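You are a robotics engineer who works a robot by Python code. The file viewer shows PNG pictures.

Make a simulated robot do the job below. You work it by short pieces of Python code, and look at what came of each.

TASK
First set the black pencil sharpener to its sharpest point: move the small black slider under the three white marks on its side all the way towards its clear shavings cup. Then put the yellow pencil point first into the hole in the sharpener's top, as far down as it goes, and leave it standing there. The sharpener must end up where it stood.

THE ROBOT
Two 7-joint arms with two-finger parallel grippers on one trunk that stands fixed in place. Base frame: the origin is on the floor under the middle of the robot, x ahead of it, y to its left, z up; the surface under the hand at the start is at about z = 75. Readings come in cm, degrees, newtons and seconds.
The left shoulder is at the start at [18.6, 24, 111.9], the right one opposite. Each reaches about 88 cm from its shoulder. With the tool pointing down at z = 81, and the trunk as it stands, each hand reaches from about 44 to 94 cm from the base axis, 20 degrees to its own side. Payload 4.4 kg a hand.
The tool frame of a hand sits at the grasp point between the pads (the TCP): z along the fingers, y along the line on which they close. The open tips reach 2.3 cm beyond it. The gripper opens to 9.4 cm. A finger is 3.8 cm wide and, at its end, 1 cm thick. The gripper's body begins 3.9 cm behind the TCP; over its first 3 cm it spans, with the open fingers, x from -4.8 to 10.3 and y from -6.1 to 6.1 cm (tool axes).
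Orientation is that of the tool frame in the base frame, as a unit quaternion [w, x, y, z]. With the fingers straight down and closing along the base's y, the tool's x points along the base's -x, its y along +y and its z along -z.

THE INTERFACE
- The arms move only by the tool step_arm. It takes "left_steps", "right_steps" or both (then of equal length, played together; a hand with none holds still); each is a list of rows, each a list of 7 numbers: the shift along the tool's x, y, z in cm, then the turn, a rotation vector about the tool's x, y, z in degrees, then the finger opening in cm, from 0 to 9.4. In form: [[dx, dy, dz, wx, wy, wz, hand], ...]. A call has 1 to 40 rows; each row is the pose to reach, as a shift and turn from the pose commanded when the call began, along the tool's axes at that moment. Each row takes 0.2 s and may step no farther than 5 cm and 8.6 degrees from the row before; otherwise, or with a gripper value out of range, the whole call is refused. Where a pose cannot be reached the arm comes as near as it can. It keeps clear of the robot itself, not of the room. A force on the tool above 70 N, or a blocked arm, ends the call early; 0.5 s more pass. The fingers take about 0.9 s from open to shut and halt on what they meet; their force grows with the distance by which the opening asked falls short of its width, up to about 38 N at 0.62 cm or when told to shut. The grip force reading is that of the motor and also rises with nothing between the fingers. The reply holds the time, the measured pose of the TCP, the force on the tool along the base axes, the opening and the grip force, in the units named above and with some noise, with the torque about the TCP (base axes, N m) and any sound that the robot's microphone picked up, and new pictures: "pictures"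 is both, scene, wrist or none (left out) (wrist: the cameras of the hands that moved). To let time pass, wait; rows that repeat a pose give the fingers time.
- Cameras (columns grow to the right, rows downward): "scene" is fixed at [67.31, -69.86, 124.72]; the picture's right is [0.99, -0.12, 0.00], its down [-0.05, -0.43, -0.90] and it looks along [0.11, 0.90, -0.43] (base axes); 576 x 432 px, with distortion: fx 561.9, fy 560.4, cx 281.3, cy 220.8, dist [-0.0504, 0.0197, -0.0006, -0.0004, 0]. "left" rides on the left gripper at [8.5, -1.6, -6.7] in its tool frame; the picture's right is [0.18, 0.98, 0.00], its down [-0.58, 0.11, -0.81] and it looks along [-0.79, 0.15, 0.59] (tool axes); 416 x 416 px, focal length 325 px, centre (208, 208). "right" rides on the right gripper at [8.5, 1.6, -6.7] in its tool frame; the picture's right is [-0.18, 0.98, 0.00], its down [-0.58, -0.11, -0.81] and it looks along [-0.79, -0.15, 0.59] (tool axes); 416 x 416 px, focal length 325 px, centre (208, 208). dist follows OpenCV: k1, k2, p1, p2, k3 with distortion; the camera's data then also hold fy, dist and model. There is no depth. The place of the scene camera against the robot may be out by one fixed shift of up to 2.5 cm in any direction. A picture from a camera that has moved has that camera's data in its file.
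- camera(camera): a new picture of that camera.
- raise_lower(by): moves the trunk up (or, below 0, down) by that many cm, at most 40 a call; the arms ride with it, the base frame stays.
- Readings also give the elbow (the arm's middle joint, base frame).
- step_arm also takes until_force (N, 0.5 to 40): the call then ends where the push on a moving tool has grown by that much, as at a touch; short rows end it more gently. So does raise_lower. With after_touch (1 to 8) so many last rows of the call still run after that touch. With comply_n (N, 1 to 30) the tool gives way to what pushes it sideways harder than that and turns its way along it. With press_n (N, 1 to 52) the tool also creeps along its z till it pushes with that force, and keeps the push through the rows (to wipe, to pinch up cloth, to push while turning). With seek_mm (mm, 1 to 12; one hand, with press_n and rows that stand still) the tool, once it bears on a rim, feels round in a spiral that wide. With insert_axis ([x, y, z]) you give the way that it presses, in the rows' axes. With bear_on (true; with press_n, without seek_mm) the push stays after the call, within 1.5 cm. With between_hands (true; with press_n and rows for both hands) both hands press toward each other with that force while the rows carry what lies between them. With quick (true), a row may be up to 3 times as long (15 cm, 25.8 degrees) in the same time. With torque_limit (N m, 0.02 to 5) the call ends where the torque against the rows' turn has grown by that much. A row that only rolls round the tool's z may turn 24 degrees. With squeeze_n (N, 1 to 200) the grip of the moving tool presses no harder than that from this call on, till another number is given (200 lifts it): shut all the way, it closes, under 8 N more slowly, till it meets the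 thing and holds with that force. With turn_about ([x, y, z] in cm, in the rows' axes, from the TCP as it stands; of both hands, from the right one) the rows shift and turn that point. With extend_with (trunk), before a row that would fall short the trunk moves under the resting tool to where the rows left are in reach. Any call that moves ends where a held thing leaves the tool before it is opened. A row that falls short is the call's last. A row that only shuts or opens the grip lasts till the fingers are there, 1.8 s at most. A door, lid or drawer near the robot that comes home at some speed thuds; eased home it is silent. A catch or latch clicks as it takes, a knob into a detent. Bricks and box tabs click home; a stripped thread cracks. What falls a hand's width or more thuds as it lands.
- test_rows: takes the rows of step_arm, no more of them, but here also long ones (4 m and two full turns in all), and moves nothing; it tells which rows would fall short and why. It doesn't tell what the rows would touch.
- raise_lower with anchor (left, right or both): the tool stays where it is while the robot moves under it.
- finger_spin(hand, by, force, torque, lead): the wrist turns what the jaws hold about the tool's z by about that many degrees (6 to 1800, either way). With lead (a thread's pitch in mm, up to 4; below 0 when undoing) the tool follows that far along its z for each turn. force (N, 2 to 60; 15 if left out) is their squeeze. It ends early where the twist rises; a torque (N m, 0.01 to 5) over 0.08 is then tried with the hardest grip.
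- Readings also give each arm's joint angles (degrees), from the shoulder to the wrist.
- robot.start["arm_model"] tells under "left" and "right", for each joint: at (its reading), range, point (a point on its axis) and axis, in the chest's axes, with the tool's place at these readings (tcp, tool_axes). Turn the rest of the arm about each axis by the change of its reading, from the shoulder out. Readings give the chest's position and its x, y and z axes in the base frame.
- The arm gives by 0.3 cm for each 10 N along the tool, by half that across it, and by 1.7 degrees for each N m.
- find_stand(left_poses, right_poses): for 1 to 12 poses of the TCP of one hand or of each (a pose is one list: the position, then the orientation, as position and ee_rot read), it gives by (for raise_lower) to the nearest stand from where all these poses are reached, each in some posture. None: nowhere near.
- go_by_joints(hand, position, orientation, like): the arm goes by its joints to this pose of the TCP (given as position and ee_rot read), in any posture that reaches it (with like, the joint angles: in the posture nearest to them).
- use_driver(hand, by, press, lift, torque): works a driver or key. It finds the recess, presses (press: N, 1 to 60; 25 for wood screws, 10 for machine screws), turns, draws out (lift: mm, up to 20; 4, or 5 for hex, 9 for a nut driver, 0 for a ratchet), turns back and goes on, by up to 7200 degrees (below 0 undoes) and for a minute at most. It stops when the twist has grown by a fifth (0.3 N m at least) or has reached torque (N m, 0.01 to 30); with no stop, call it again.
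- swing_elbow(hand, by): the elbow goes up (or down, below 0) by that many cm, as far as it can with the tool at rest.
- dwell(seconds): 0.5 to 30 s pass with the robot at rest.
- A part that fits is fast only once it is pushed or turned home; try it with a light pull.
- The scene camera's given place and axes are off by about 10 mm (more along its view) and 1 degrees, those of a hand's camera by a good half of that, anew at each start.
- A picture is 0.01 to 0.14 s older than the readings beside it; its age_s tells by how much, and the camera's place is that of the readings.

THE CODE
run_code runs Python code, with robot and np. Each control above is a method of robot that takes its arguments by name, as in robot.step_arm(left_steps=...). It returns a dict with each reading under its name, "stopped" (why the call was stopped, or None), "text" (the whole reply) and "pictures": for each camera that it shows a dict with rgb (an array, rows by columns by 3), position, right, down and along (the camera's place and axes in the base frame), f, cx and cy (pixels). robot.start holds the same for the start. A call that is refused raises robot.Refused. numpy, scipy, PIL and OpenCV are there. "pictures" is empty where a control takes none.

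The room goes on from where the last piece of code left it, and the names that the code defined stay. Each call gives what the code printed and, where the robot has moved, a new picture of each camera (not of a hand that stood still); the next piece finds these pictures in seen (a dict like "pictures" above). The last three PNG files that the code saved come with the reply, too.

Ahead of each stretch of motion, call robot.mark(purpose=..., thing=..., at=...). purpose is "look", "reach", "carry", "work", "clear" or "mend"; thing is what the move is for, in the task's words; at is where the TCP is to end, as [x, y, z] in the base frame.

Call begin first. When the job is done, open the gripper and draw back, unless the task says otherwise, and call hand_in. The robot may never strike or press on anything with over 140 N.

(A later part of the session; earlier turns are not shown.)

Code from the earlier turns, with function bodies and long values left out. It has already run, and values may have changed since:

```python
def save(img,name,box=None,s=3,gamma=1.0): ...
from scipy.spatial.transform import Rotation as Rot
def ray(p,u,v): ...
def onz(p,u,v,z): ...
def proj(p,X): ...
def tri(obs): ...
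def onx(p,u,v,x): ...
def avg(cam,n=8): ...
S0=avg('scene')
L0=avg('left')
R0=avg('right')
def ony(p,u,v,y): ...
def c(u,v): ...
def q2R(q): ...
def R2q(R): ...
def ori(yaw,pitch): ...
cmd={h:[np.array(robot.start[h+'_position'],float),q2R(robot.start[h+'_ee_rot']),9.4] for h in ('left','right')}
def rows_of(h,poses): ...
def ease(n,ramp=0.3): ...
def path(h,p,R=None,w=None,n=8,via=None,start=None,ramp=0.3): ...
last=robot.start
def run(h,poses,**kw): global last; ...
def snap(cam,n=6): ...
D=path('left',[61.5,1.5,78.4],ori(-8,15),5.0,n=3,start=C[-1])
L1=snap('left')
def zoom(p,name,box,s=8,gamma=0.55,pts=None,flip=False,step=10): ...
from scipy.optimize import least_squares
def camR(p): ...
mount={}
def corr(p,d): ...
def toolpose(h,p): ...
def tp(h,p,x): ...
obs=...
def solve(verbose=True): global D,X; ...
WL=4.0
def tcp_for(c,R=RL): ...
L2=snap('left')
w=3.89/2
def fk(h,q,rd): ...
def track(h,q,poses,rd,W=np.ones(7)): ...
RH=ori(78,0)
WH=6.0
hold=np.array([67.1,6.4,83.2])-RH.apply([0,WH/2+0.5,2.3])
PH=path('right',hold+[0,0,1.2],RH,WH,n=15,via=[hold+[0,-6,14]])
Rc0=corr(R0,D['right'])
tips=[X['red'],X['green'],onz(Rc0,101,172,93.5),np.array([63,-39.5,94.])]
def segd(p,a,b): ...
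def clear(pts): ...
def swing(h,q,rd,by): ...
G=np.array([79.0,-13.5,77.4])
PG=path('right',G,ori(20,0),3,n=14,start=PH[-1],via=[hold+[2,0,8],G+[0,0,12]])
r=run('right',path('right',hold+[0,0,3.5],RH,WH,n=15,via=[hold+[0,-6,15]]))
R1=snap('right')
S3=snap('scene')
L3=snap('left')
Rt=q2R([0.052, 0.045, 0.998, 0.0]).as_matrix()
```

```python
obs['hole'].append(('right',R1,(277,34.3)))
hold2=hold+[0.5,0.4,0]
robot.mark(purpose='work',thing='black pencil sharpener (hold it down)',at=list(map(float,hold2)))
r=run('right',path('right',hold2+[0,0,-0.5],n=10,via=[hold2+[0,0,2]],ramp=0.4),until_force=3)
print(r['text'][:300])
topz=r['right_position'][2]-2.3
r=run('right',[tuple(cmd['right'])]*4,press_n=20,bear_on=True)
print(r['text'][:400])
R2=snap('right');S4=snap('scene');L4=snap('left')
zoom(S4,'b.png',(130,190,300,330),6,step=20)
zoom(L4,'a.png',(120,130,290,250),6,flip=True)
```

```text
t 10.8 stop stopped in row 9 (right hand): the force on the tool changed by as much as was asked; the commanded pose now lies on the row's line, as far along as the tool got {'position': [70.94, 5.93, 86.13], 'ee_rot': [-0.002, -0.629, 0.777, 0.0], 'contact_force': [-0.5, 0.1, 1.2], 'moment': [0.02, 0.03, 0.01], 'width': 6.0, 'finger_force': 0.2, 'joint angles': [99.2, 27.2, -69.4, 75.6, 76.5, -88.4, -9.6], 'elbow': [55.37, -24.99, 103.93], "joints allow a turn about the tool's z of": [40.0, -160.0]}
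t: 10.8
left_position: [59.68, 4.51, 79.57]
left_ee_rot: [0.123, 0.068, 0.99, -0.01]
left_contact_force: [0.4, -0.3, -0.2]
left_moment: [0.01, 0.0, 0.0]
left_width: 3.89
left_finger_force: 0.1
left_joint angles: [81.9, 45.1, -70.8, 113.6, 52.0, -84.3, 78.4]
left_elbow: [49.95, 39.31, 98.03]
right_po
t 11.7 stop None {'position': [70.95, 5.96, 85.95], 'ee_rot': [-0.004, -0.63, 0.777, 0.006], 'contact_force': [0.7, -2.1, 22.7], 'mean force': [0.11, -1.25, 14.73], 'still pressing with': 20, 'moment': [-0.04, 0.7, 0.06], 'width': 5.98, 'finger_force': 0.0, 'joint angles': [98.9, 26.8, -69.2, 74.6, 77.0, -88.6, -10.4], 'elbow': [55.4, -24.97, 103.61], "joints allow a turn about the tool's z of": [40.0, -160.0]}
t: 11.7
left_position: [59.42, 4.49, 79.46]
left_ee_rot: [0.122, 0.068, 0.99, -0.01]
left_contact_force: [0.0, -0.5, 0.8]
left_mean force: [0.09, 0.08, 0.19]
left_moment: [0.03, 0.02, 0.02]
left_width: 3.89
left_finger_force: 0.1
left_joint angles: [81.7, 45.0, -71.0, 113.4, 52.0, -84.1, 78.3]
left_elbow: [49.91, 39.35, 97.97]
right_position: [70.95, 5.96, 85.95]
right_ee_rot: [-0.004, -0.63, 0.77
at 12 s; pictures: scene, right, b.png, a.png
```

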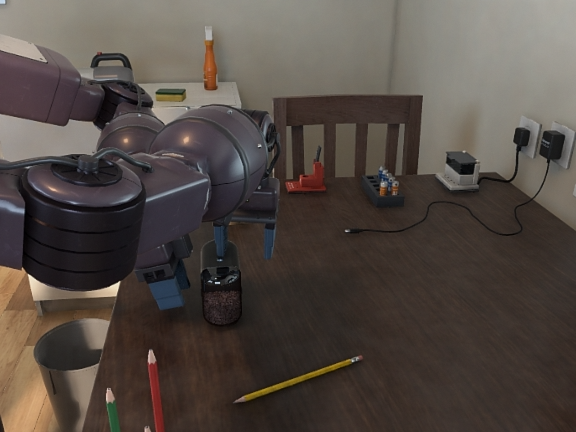

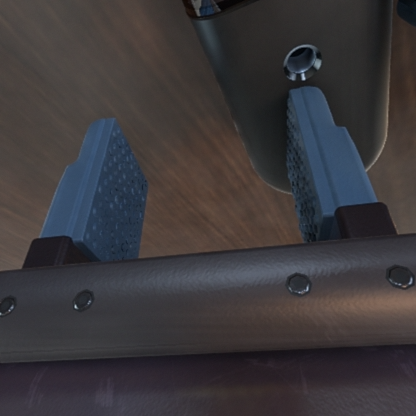

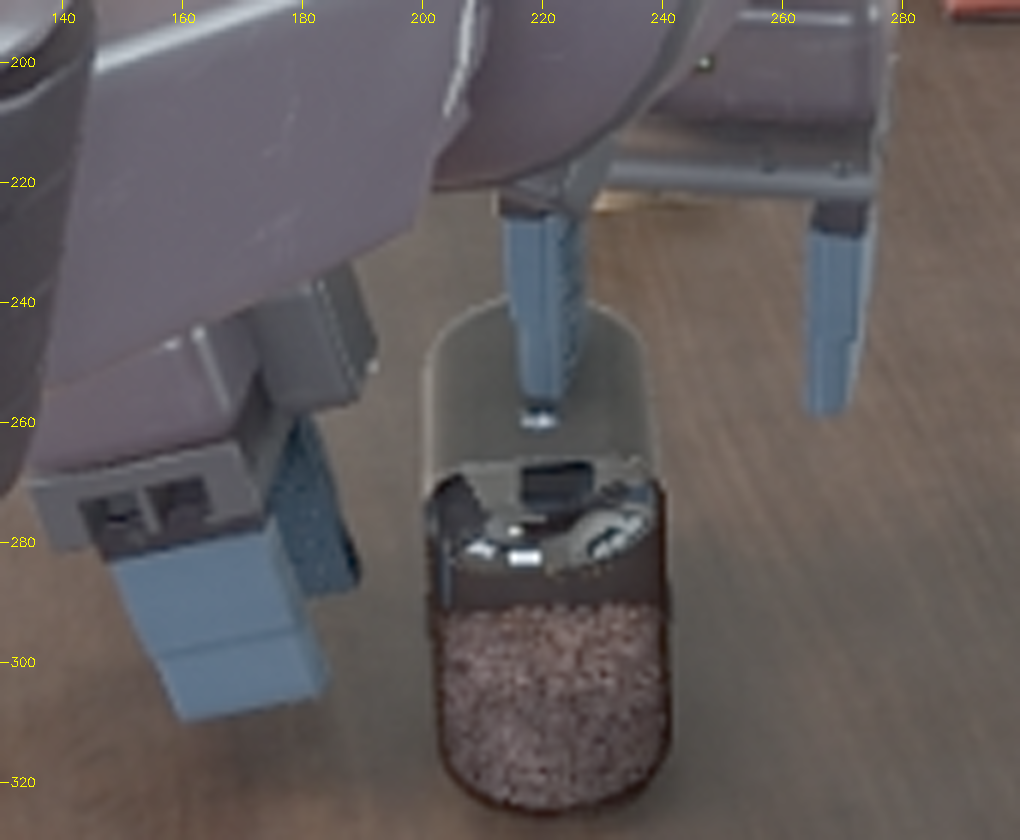

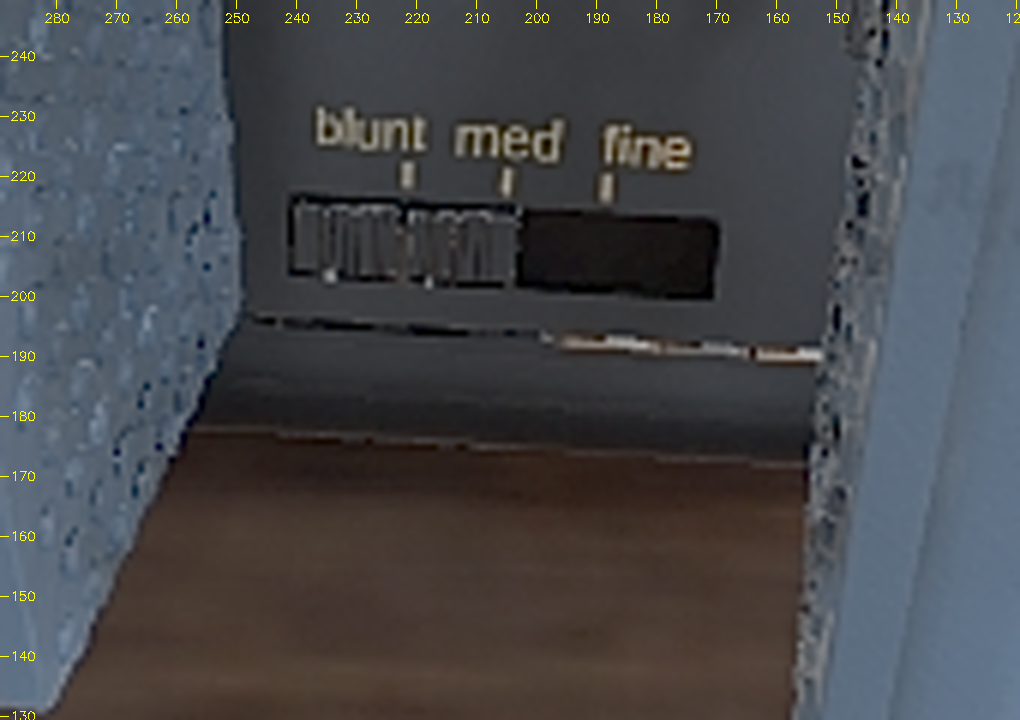

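```python
def attach(h,p,pos,q):
    p['tcp']=np.array(pos,float);p['Rt']=q2R(q).as_matrix();p['h']=h
    print(h,p['Rt'].T@(p['position']-p['tcp']))
attach('left',L0,robot.start['left_position'],robot.start['left_ee_rot'])
attach('right',R0,robot.start['right_position'],robot.start['right_ee_rot'])
attach('left',L1,[54.0, 8.76, 95.09],[0.052, 0.045, 0.998, 0.0])
attach('left',L2,[59.68, 4.5, 79.56],[0.123, 0.068, 0.99, -0.01])
attach('right',R1,[70.4, 5.65, 89.02],[-0.001, -0.629, 0.777, -0.001])
attach('left',L4,last['left_position'],last['left_ee_rot'])
attach('right',R2,last['right_position'],last['right_ee_rot'])
zoom(R2,'a.png',(275,35,335,100),15,flip=True)
zoom(S4,'b.png',(205,235,285,270),13)
```

```text
left [ 8.29 -1.47 -6.92]
right [ 8.52  1.32 -6.81]
left [ 8.55 -1.53 -6.63]
left [ 8.63 -1.57 -6.64]
right [ 8.63  1.58 -6.71]
left [ 8.46 -1.44 -6.67]
right [ 8.62  1.63 -6.9 ]
at 12 s; pictures: a.png, b.png
```

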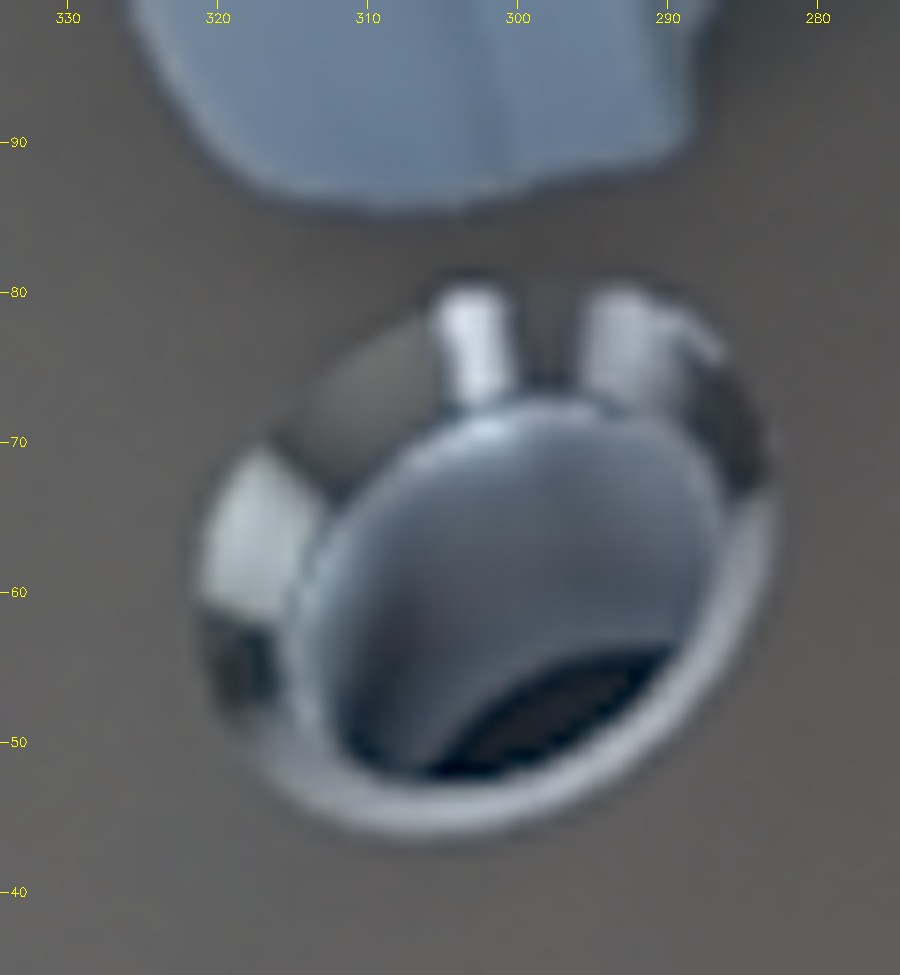

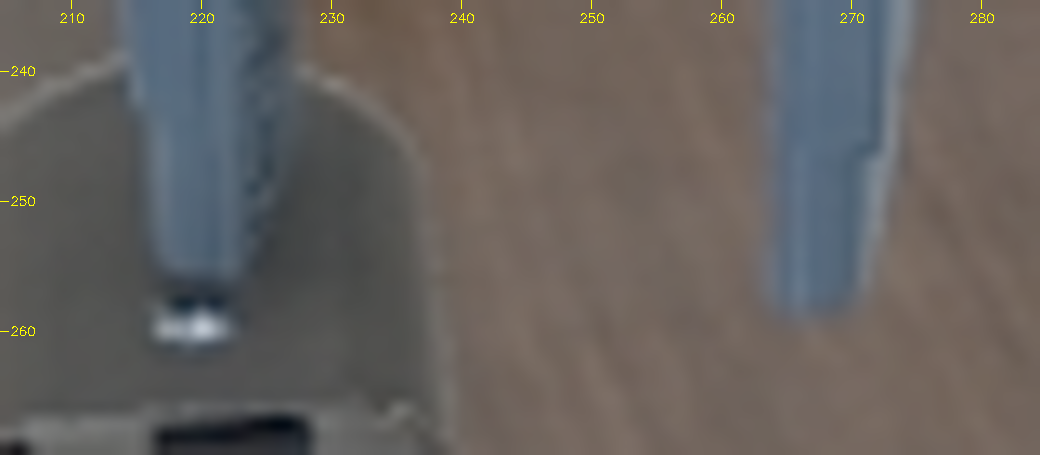

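```python
mount['left']=(mount['left'][0],np.array([8.5,-1.6,-6.7]));mount['right']=(mount['right'][0],np.array([8.5,1.6,-6.7]))
HV={'L0':L0,'L1':L1,'L2':L2,'L4':L4,'R0':R0,'R1':R1,'R2':R2}
a_,b_=1.8,2.25
# (camera view, hand view that gives the tool pose, tool point, pixel, sigma)
FX=[('L0','L0',x,uv,1.5) for x,uv in [((a_,-4.7,b_),(63,97.5)),((-a_,-4.7,b_),(79.5,179)),((a_,4.7,b_),(359,142.5)),((-a_,4.7,b_),(311.3,206.5))]]
FX+=[('R0','R0',x,uv,2) for x,uv in [((a_,-4.7,b_),(70,124)),((-a_,-4.7,b_),(112,187)),((a_,4.7,b_),(343,80.5)),((-a_,4.7,b_),(330.5,164))]]
FX+=[('S','R0',x,uv,1.5) for x,uv in [((-a_,4.7,b_),(80.5,245.5)),((-a_,-4.7,b_),(56.5,303.5))]]
FX+=[('L2','L2',x,uv,1.5) for x,uv in [((a_,w,b_),(281.5,131)),((-a_,w,b_),(249.3,196)),((a_,-w,b_),(156,112))]]
FX+=[('S','L2',(-a_,w,b_),(190,286.7),0.8),('S','R2',(a_,3,b_),(223,256),0.8),('S','R2',(a_,-3,b_),(263.3,259),0.8)]
FX+=[('R2','R2',x,uv,1.5) for x,uv in [((a_,3,b_),(289,89)),((a_,-3,b_),(113,118)),((-a_,-3,b_),(147,182))]]
OB={'hole':[('L1',(141.7,168)),('S',(219.6,259)),('R1',(277,34.5)),('R2',(302,62.8))],
 'm1':[('L1',(161.9,93.2)),('L0',(26.8,89.3)),('L2',(221.6,217)),('L4',(221.4,220.2))],
 'm2':[('L1',(152.6,92.4)),('L0',(19.7,88)),('L2',(205,215.9)),('L4',(204.8,219.1))],
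 'm3':[('L1',(143.4,91.6)),('L0',(12.5,86.9)),('L2',(188.4,214.9)),('L4',(188.2,218.1))],
 'led':[('L1',(183.6,91)),('L0',(44,89.2))],
 'ptip':[('S',(233.5,402.5)),('R0',(307,91.5))],
 'red':[('S',(151,349)),('R0',(175.5,186))],
 'green':[('S',(109,387)),('R0',(120,147.5))],
 'usb':[('S',(344.8,230.7)),('L0',(188,222.5)),('L1',(305.8,230)),('L2',(380.5,287))],
 'box':[('S',(212.3,225)),('L0',(257,123))]}
ZC={'hole':(83.75,0.12)}
def solve(verbose=True):
    global D,X,CV,TP
    names=list(OB);cams=['left','right','scene'];vs=list(HV);n0=18+3*len(vs)
    raw=dict(HV,S=S0)
    x0=np.concatenate([np.zeros(n0)]+[tri([(raw[v],*uv) for v,uv in OB[n]])[0] for n in names])
    def build(x):
        d={c:x[6*i:6*i+6] for i,c in enumerate(cams)};cv={'S':corr(S0,d['scene'])};tps={}
        for i,v in enumerate(vs):
            p=dict(HV[v]);p['position']=p['position']+x[18+3*i:21+3*i]
            tps[v]=toolpose(p['h'],p);cv[v]=corr(p,d[p['h']])
        return d,cv,tps
    def res(x):
        d,cv,tps=build(x);r=[]
        for c,v,xt,uv,s in FX: r+=list((proj(cv[c],tps[v][0]+tps[v][1]@np.array(xt))-uv)/s)
        for i,n in enumerate(names):
            Xp=x[n0+3*i:n0+3+3*i]
            for v,uv in OB[n]: r+=list((proj(cv[v],Xp)-uv)/0.6)
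            if n in ZC: r.append((Xp[2]-ZC[n][0])/ZC[n][1])
        for i,v in enumerate(vs):
            r+=list(x[18+3*i:21+3*i]/0.12)+list((tps[v][0]-HV[v]['tcp'])/0.15)
        for c in cams:
            k=2 if c=='scene' else 1
            r+=list(d[c][:3]/(0.5*k))+list(d[c][3:]/(0.55*k))
        return np.array(r)
    s=least_squares(res,x0);D,CV,TP=build(s.x)
    X={n:s.x[n0+3*i:n0+3+3*i] for i,n in enumerate(names)}
    sd=np.sqrt(np.diag(np.linalg.inv(s.jac.T@s.jac)))
    if verbose:
        print(D)
        for i,v in enumerate(vs): print(v,'vs cam',s.x[18+3*i:21+3*i],'vs reading',TP[v][0]-HV[v]['tcp'])
        for i,n in enumerate(names): print(n,X[n],'+-',sd[n0+3*i:n0+3+3*i])
        print('rms',np.sqrt(np.mean(s.fun**2)),np.abs(s.fun).max())
solve()
xw=X['m2'][0]
for nm,uv in [('slot L top',(241,214)),('slot L bot',(241,200.3)),('slot R top',(169.5,209.3)),('knob R',(202.8,205)),('ridge top',(221,210.5)),('ridge bot',(220.7,199)),('seam',(210,190.5)),('bottom',(210,172))]:
    print(nm,onx(CV['L2'],*uv,xw))
print('corner now',TP['L4'][0]+TP['L4'][1]@np.array([-a_,w,b_]))
print('wall in scene',ony(CV['S'],200.3,265,3),ony(CV['S'],202.3,310,1.5),ony(CV['S'],240.8,310,1.5))
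print('bottom edge dir',onz(CV['L1'],198,80.3,75.3),onz(CV['L1'],126,74.3,75.3),onz(CV['L2'],256,175,75.3),onz(CV['L2'],157,168.8,75.3))
```

```text
{'left': array([ 0.07, -0.44,  0.69, -0.02, -0.57, -0.18]), 'right': array([ 0.08,  0.38, -0.08,  0.13, -0.2 , -0.35]), 'scene': array([-0.88,  0.28,  0.06,  0.36,  0.44, -0.46])}
L0 vs cam [-0.12 -0.1  -0.11] vs reading [0.09 0.03 0.11]
L1 vs cam [ 0.04 -0.08  0.07] vs reading [-0.   -0.02 -0.03]
L2 vs cam [0.05 0.08 0.07] vs reading [-0.06  0.12 -0.03]
L4 vs cam [-0.03 -0.01 -0.01] vs reading [ 0.04  0.14 -0.02]
R0 vs cam [ 0.02  0.12 -0.01] vs reading [-0.   -0.16  0.1 ]
R1 vs cam [ 0.   -0.01 -0.04] vs reading [-0.02 -0.12 -0.02]
R2 vs cam [ 0.03  0.07 -0.1 ] vs reading [-0.03 -0.06  0.09]
hole [67.02  4.06 83.75] +- [0.06 0.06 0.07]
m1 [64.18  5.28 77.9 ] +- [0.15 0.06 0.1 ]
m2 [64.17  4.5  77.9 ] +- [0.15 0.06 0.1 ]
m3 [64.15  3.73 77.91] +- [0.16 0.06 0.11]
led [64.15  7.08 77.43] +- [0.22 0.08 0.24]
ptip [ 67.76 -17.71  75.79] +- [0.15 0.28 0.32]
red [ 60.6  -30.3   94.24] +- [0.13 0.13 0.15]
green [ 57.4  -33.35  93.06] +- [0.12 0.13 0.16]
usb [92.15 27.91 75.47] +- [0.18 0.19 0.18]
box [66.08 34.24 75.11] +- [0.18 0.16 0.23]
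rms 0.47370682327472863 1.5612606652859995
slot L top [64.17  6.17 77.69]
slot L bot [64.17  6.16 76.99]
slot R top [64.17  2.83 77.69]
knob R [64.17  4.36 77.36]
ridge top [64.17  5.23 77.58]
ridge bot [64.17  5.19 77.  ]
seam [64.17  4.66 76.59]
bottom [64.17  4.61 75.59]
corner now [62.    6.23 77.69]
wall in scene [64.14  3.   83.47] [64.09  1.5  76.55] [69.85  1.5  76.13]
bottom edge dir [64.61  8.27 75.3 ] [64.64  1.83 75.3 ] [64.68  6.96 75.3 ] [64.72  1.91 75.3 ]
at 12 s; pictures: none, as the robot has not moved
```

```python
RL=ori(-16,19);cor=np.array([-1.8,3.89/2,2.25])
def tcp_for(c): return np.array(c)-RL.apply(cor)
def corner(r): return np.array(r['left_position'])+q2R(r['left_ee_rot']).apply(cor)
robot.mark(purpose='reach',thing='small black slider of the pencil sharpener',at=list(map(float,tcp_for([64.05,5.55,77.3]))))
r=run('left',path('left',tcp_for([63.5,5.5,77.3]),RL,n=6))
print(corner(r),r['right_contact_force'])
def showL():
    p=snap('left');s=snap('scene');attach('left',p,last['left_position'],last['left_ee_rot'])
    zoom(p,'a.png',(170,140,300,240),8,flip=True,gamma=0.45)
    zoom(s,'b.png',(150,230,250,330),8,step=20)
    return p,s
L5,S5=showL()
```

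```text
t 14.1 stop None {'position': [60.77, 4.4, 79.02], 'ee_rot': [0.164, 0.137, 0.977, -0.024], 'contact_force': [-0.2, -0.5, 0.5], 'moment': [-0.01, 0.0, 0.02], 'width': 3.89, 'finger_force': 0.0, 'joint angles': [81.7, 46.1, -72.3, 113.4, 47.5, -78.9, 71.2], 'elbow': [49.68, 39.88, 98.13], "joints allow a turn about the tool's z of": [300.0, -170.0]}
[63.65  5.6  77.48] [0.6, -2.0, 18.9]
left [ 8.58 -1.53 -6.65]
at 14 s; pictures: scene, left, a.png, b.png
```

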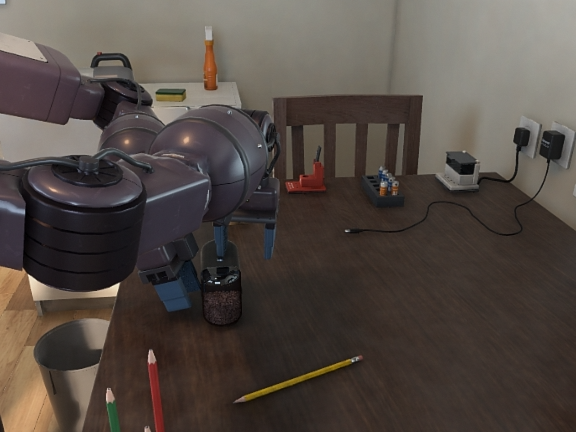

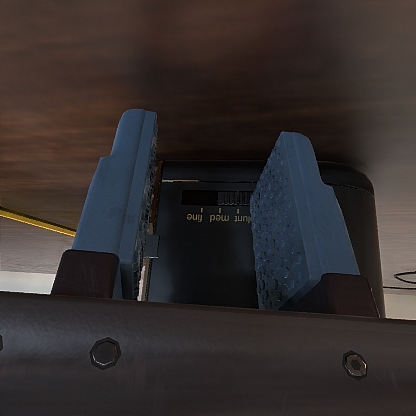

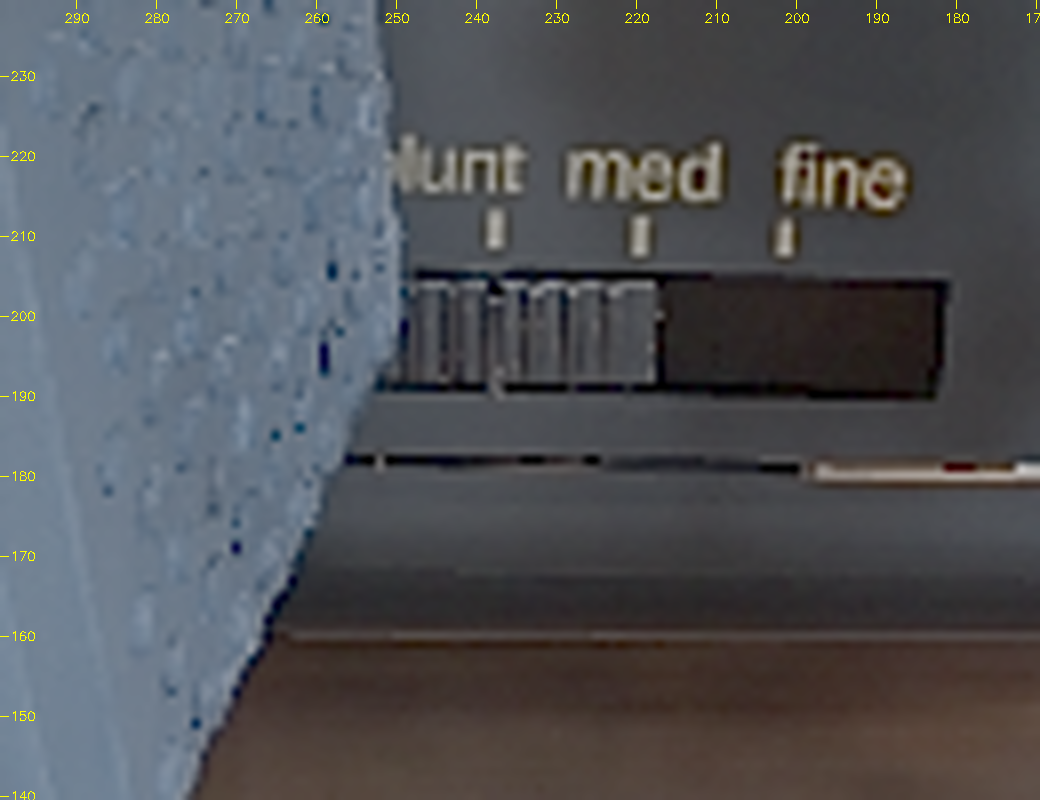

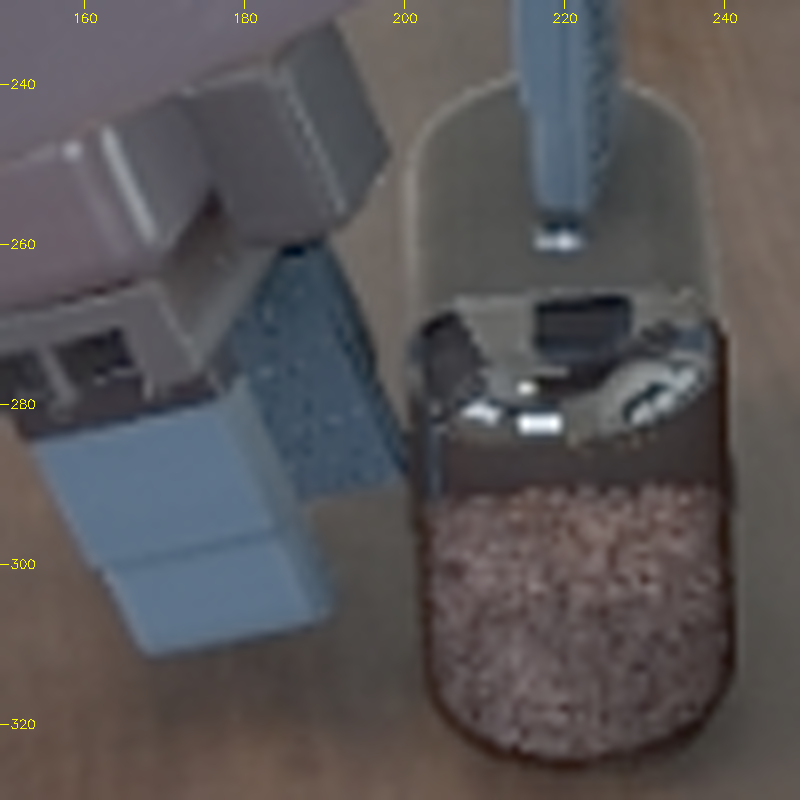

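```python
c0=np.array([63.5,5.5,77.3])
ps=[(tcp_for(c0+d),RL,WL) for d in [(0.1,-0.15,-0.15),(0.2,-0.27,-0.22)]+[(0.2+0.1*k,-0.27,-0.22) for k in range(1,8)]]
r=run('left',ps,until_force=3)
print(corner(r),r['right_contact_force'])
L6,S6=showL()
```

```text
t 15.2 stop stopped in row 3 (left hand): the force on the tool changed by as much as was asked; the commanded pose now lies on the row's line, as far along as the tool got {'position': [60.94, 4.27, 78.76], 'ee_rot': [0.164, 0.136, 0.977, -0.024], 'contact_force': [-1.6, 0.7, 0.4], 'moment': [0.02, 0.03, 0.07], 'width': 3.92, 'finger_force': 0.0, 'joint angles': [81.7, 45.7, -72.3, 112.8, 47.3, -78.9, 71.1], 'elbow': [50.02, 39.8, 98.05], "joints allow a turn about the tool's z of": [300.0, -170.0]}
[63.81  5.47 77.22] [1.2, -2.5, 18.7]
left [ 8.56 -1.52 -6.83]
at 15 s; pictures: scene, a.png, b.png
```

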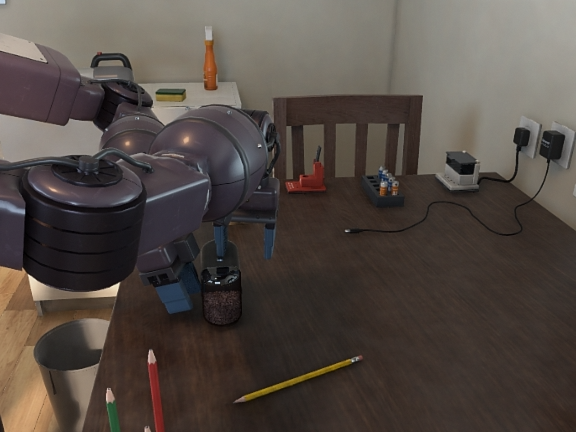

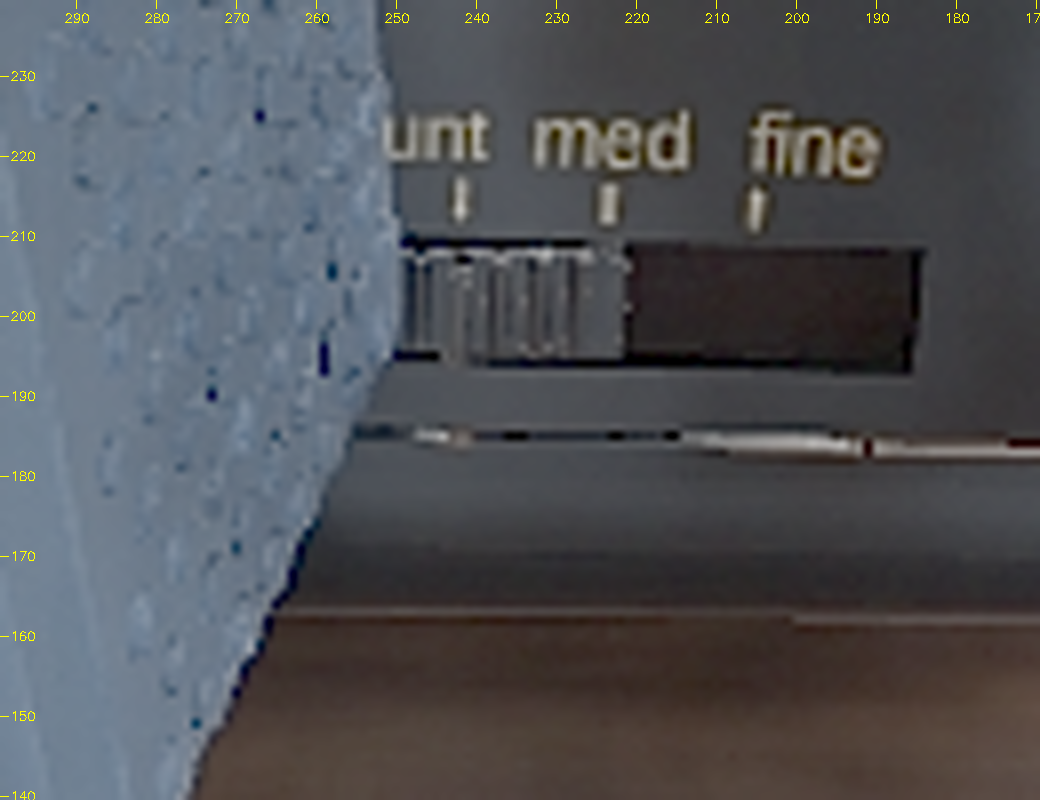

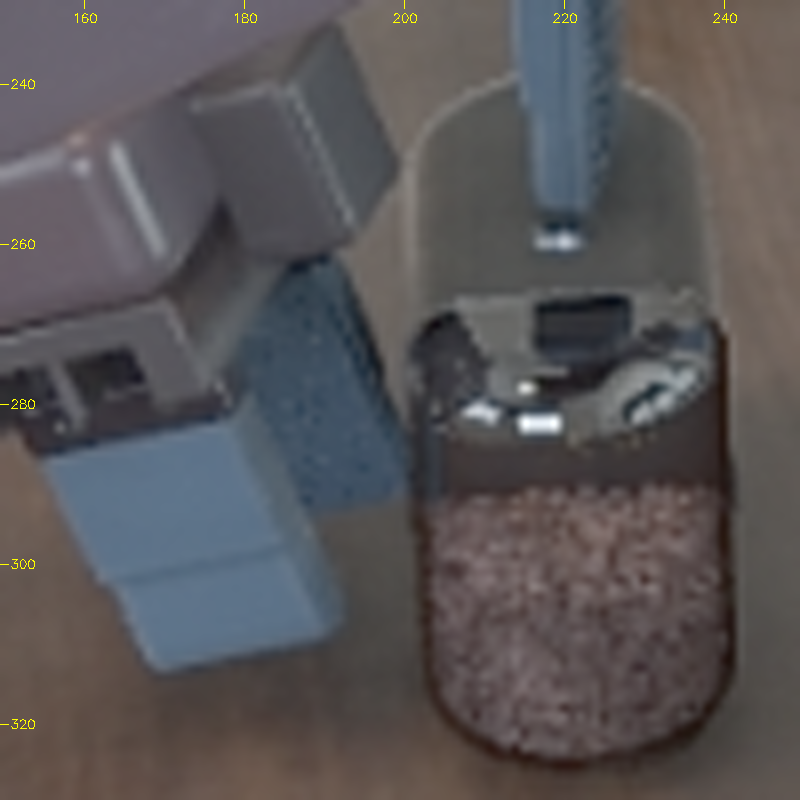

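```python
p0,Rn,_=cmd['left']
robot.mark(purpose='work',thing='small black slider (slide towards the clear shavings cup)',at=list(map(float,p0+[0,-1.8,0])))
ps=[(p0,Rn,WL)]*2+path('left',p0+[0,-1.8,0],n=10,ramp=0.2)
r=run('left',ps,press_n=5,insert_axis=list(map(float,Rn.inv().apply([1,0,0]))))
print(corner(r));print(r['text'])
L7,S7=showL()
```

```text
t 18.1 stop None {'position': [60.89, 2.54, 78.85], 'ee_rot': [0.164, 0.135, 0.977, -0.022], 'contact_force': [-3.6, 4.2, 1.3], 'moment': [0.06, 0.07, 0.21], 'width': 3.94, 'finger_force': 1.9, 'joint angles': [82.3, 42.9, -72.3, 111.1, 47.1, -80.2, 71.9], 'elbow': [50.5, 37.95, 97.69], "joints allow a turn about the tool's z of": [300.0, -160.0]}
[63.76  3.75 77.31]
t: 18.1
left_position: [60.89, 2.54, 78.85]
left_ee_rot: [0.164, 0.135, 0.977, -0.022]
left_contact_force: [-3.6, 4.2, 1.3]
left_moment: [0.06, 0.07, 0.21]
left_width: 3.94
left_finger_force: 1.9
left_joint angles: [82.3, 42.9, -72.3, 111.1, 47.1, -80.2, 71.9]
left_elbow: [50.5, 37.95, 97.69]
right_position: [70.95, 5.96, 85.96]
right_ee_rot: [-0.004, -0.63, 0.777, 0.004]
right_contact_force: [0.8, -2.5, 20.0]
right_still pressing with: 20
right_moment: [-0.08, 0.61, 0.06]
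right_width: 5.98
right_finger_force: 0.1
right_joint angles: [99.0, 26.9, -69.1, 74.7, 76.9, -88.6, -10.3]
right_elbow: [55.4, -24.97, 103.61]
left joints allow a turn about the tool's z of: [300.0, -160.0]
trunk travel left (down, up): [-13.0, 25.8]
chest position: [13.95, 0.03, 112.23]
chest axes: [[0.9044, 0.0, -0.4267], [0.0, 1.0, 0.0], [0.4267, 0.0, 0.9044]]
heard: click, click
left [ 8.45 -1.56 -6.76]
at 18 s; pictures: scene, left, a.png, b.png
```

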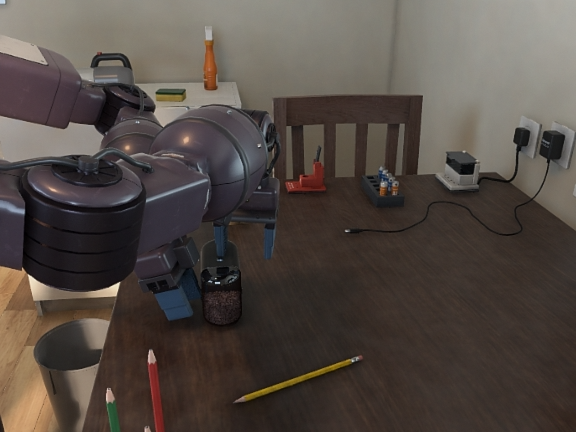

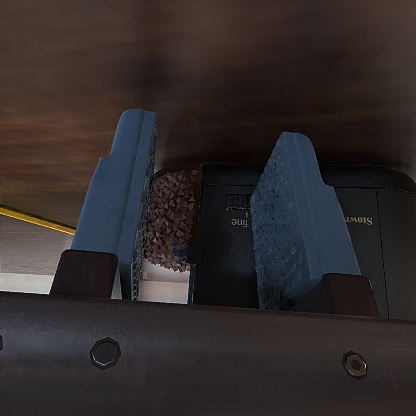

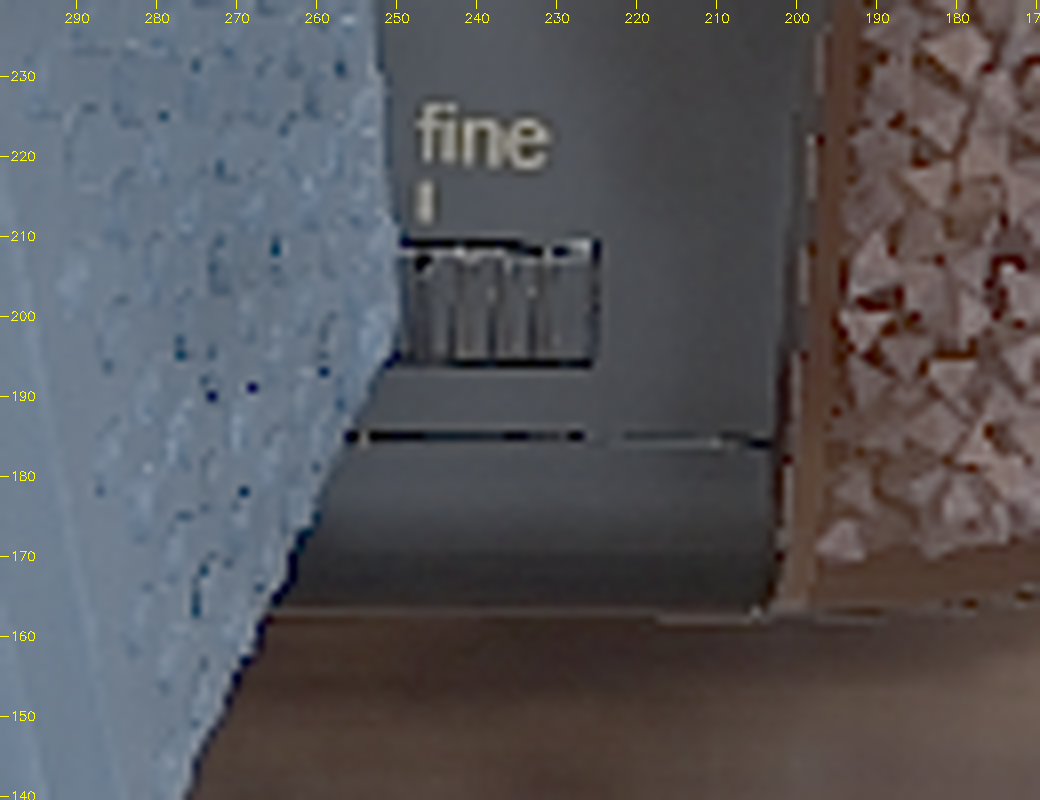

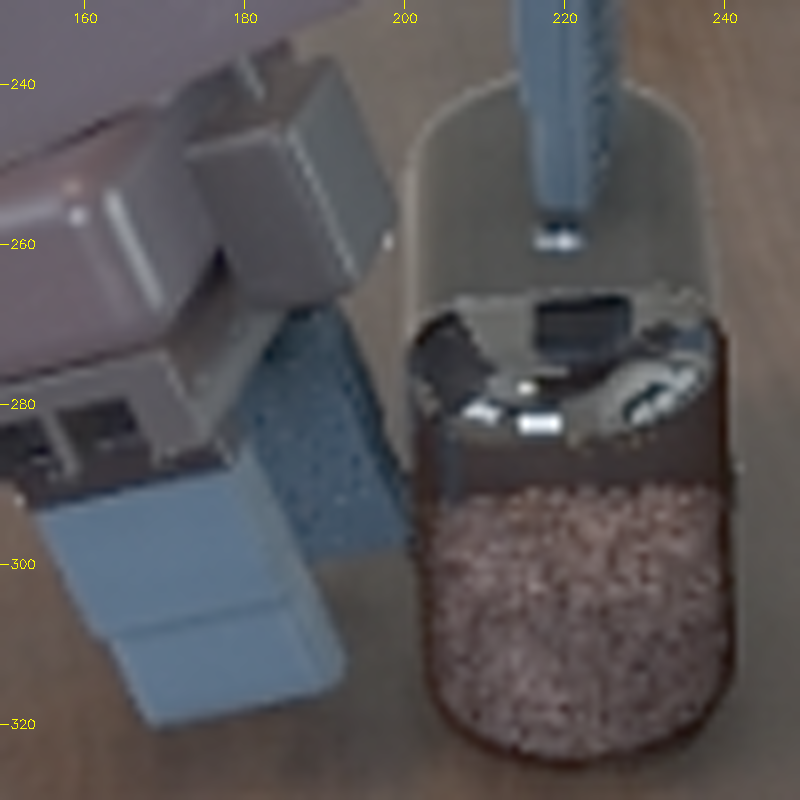

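```python
pt=onz(CV['S'],233.5,402.5,75.45);pe=onz(CV['S'],362,357.5,75.45)
print(pt,pe,np.linalg.norm(pe-pt));u=(pe-pt)/np.linalg.norm(pe-pt);yawp=np.degrees(np.arctan2(u[1],u[0]));print(yawp)
G=pt+u*11.5;G[2]=77.55;print(G)
tips=[X['red'],X['green'],np.array([61.5,-36.5,91]),np.array([58.8,-35.2,93.5]),np.array([63,-39.5,94.])]
cmd['right'][0]=np.array(last['right_position'])
P1=path('right',G+[-2,0,13],ori(yawp,0),3.5,n=12,via=[cmd['right'][0]+[0,0,8],G+[-2,5,15]])
P2=path('right',G,n=6,start=P1[-1])
o=track('right',last['right_joint angles'],P1,last);q1=o[-1][0];print(round(min(clear(x[1]) for x in o),1),q1,o[-1][1][3])
for yaw in (35,50,65):
  P3=path('right',np.array([67,4,97])-ori(yaw,90).apply([0,0,2]),ori(yaw,90),0,n=18,start=P2[-1],via=[G+[0,0,22]])
  P4=path('right',P3[-1][0]-[0,0,7],n=4,start=P3[-1])
  P5=path('right',P4[-1][0]+ori(yaw,90).apply([-3,0,-8]),n=4,start=P4[-1])
  for by in (8,12,16):
    q=swing('right',q1,last,by);print('yaw',yaw,'by',by,q)
    for PP in (P2,P3,P4,P5):
        o=track('right',q,PP,last);q=o[-1][0]
        print('  ',round(min(clear(x[1]) for x in o),1),q.round(0),o[-1][1][3])
zoom(S0,'a.png',(225,345,375,415),7)
```

```text
[ 67.77 -17.34  75.45] [ 85.54 -10.76  75.45] 18.944402686144905
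20.317571947577832
[ 78.56 -13.35  77.55]
11.8 [ 94.1   47.73 -61.09  80.48  79.25 -92.16  31.26] [ 52.64 -38.48 106.04]
yaw 35 by 8 [108.97  51.64 -86.61  80.75  95.11 -77.2   32.02]
   8.9 [100.  43. -89.  67.  91. -68.  26.] [ 54.22 -34.48 106.6 ]
   7.3 [ 77.  47. -66. 121. -23. -53.  86.] [ 48.18 -40.92  96.59]
   7.3 [ 71.  44. -68. 115. -35. -49.  91.] [ 45.77 -40.49  92.25]
   9.2 [ 67.  52. -68. 131. -34. -55.  88.] [ 43.15 -45.64  93.8 ]
yaw 35 by 12 [ 117.3    51.19 -100.46   80.72  103.8   -69.39   30.66]
   11.5 [ 106.   42. -102.   67.  101.  -61.   26.] [ 55.02 -33.11 109.87]
   8.4 [ 87.  49. -77. 122. -25. -57.  97.] [ 50.38 -40.79 101.63]
   6.6 [ 80.  46. -79. 115. -36. -55. 101.] [ 48.81 -40.25  97.11]
   6.9 [ 78.  55. -80. 131. -36. -61.  98.] [ 46.39 -45.24  98.77]
yaw 35 by 16 [ 125.49   48.86 -114.52   80.56  113.78  -61.55   27.72]
   14.0 [ 113.   40. -115.   67.  112.  -54.   23.] [ 55.64 -31.02 112.89]
   10.8 [ 96.  51. -88. 122. -26. -61. 106.] [ 52.11 -39.83 106.47]
   7.0 [ 89.  47. -90. 116. -36. -60. 110.] [ 51.28 -39.08 101.76]
   7.2 [ 88.  55. -91. 131. -37. -67. 106.] [ 49.08 -43.93 103.45]
yaw 50 by 8 [108.97  51.64 -86.61  80.75  95.11 -77.2   32.02]
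   8.9 [100.  43. -89.  67.  91. -68.  26.] [ 54.22 -34.48 106.6 ]
   6.8 [ 66.  45. -51. 118.  -8. -28.  66.] [ 44.25 -42.44  91.91]
   8.2 [ 58.  41. -50. 112. -17. -21.  65.] [ 40.6  -41.23  86.94]
   10.6 [ 52.  52. -46. 126. -15. -23.  67.] [ 36.86 -47.93  89.46]
yaw 50 by 12 [ 117.3    51.19 -100.46   80.72  103.8   -69.39   30.66]
   11.5 [ 106.   42. -102.   67.  101.  -61.   26.] [ 55.02 -33.11 109.87]
   6.8 [ 71.  49. -57. 119. -16. -29.  78.] [ 45.75 -43.24  94.91]
   7.0 [ 62.  44. -55. 112. -26. -23.  79.] [ 42.31 -42.11  89.3 ]
   9.4 [ 57.  55. -52. 127. -25. -25.  80.] [ 38.61 -48.79  92.16]
yaw 50 by 16 [ 125.49   48.86 -114.52   80.56  113.78  -61.55   27.72]
   14.0 [ 113.   40. -115.   67.  112.  -54.   23.] [ 55.64 -31.02 112.89]
   6.8 [ 77.  51. -64. 119. -23. -31.  89.] [ 47.16 -43.66  98.  ]
   6.5 [ 67.  47. -62. 113. -35. -26.  91.] [ 44.17 -42.75  92.08]
   8.5 [ 63.  58. -60. 127. -33. -28.  92.] [ 40.51 -49.34  95.21]
yaw 65 by 8 [108.97  51.64 -86.61  80.75  95.11 -77.2   32.02]
   8.9 [100.  43. -89.  67.  91. -68.  26.] [ 54.22 -34.48 106.6 ]
   5.4 [ 69.  49. -51. 113.  29.  -9.  33.] [ 44.76 -43.87  94.08]
   5.6 [ 64.  46. -53. 107.  26.  -2.  30.] [ 42.85 -43.04  90.72]
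   7.0 [ 58.  58. -49. 118.  28.  -1.  33.] [ 38.99 -50.01  94.27]
yaw 65 by 12 [ 117.3    51.19 -100.46   80.72  103.8   -69.39   30.66]
   11.5 [ 106.   42. -102.   67.  101.  -61.   26.] [ 55.02 -33.11 109.87]
   5.5 [ 70.  50. -53. 113.  20.  -8.  43.] [ 45.11 -44.09  94.86]
   5.5 [ 64.  46. -54. 107.  16.  -2.  40.] [ 42.95 -43.09  90.88]
   6.9 [ 58.  58. -49. 118.  19.  -1.  42.] [ 39.01 -50.02  94.32]
yaw 65 by 16 [ 125.49   48.86 -114.52   80.56  113.78  -61.55   27.72]
   14.0 [ 113.   40. -115.   67.  112.  -54.   23.] [ 55.64 -31.02 112.89]
   5.5 [ 71.  50. -54. 113.  13.  -8.  51.] [ 45.35 -44.23  95.42]
   5.4 [ 64.  46. -54. 107.   9.  -2.  47.] [ 43.03 -43.13  91.  ]
   6.9 [ 58.  58. -49. 118.  11.  -1.  49.] [ 39.03 -50.03  94.35]
at 18 s; pictures: a.png
```

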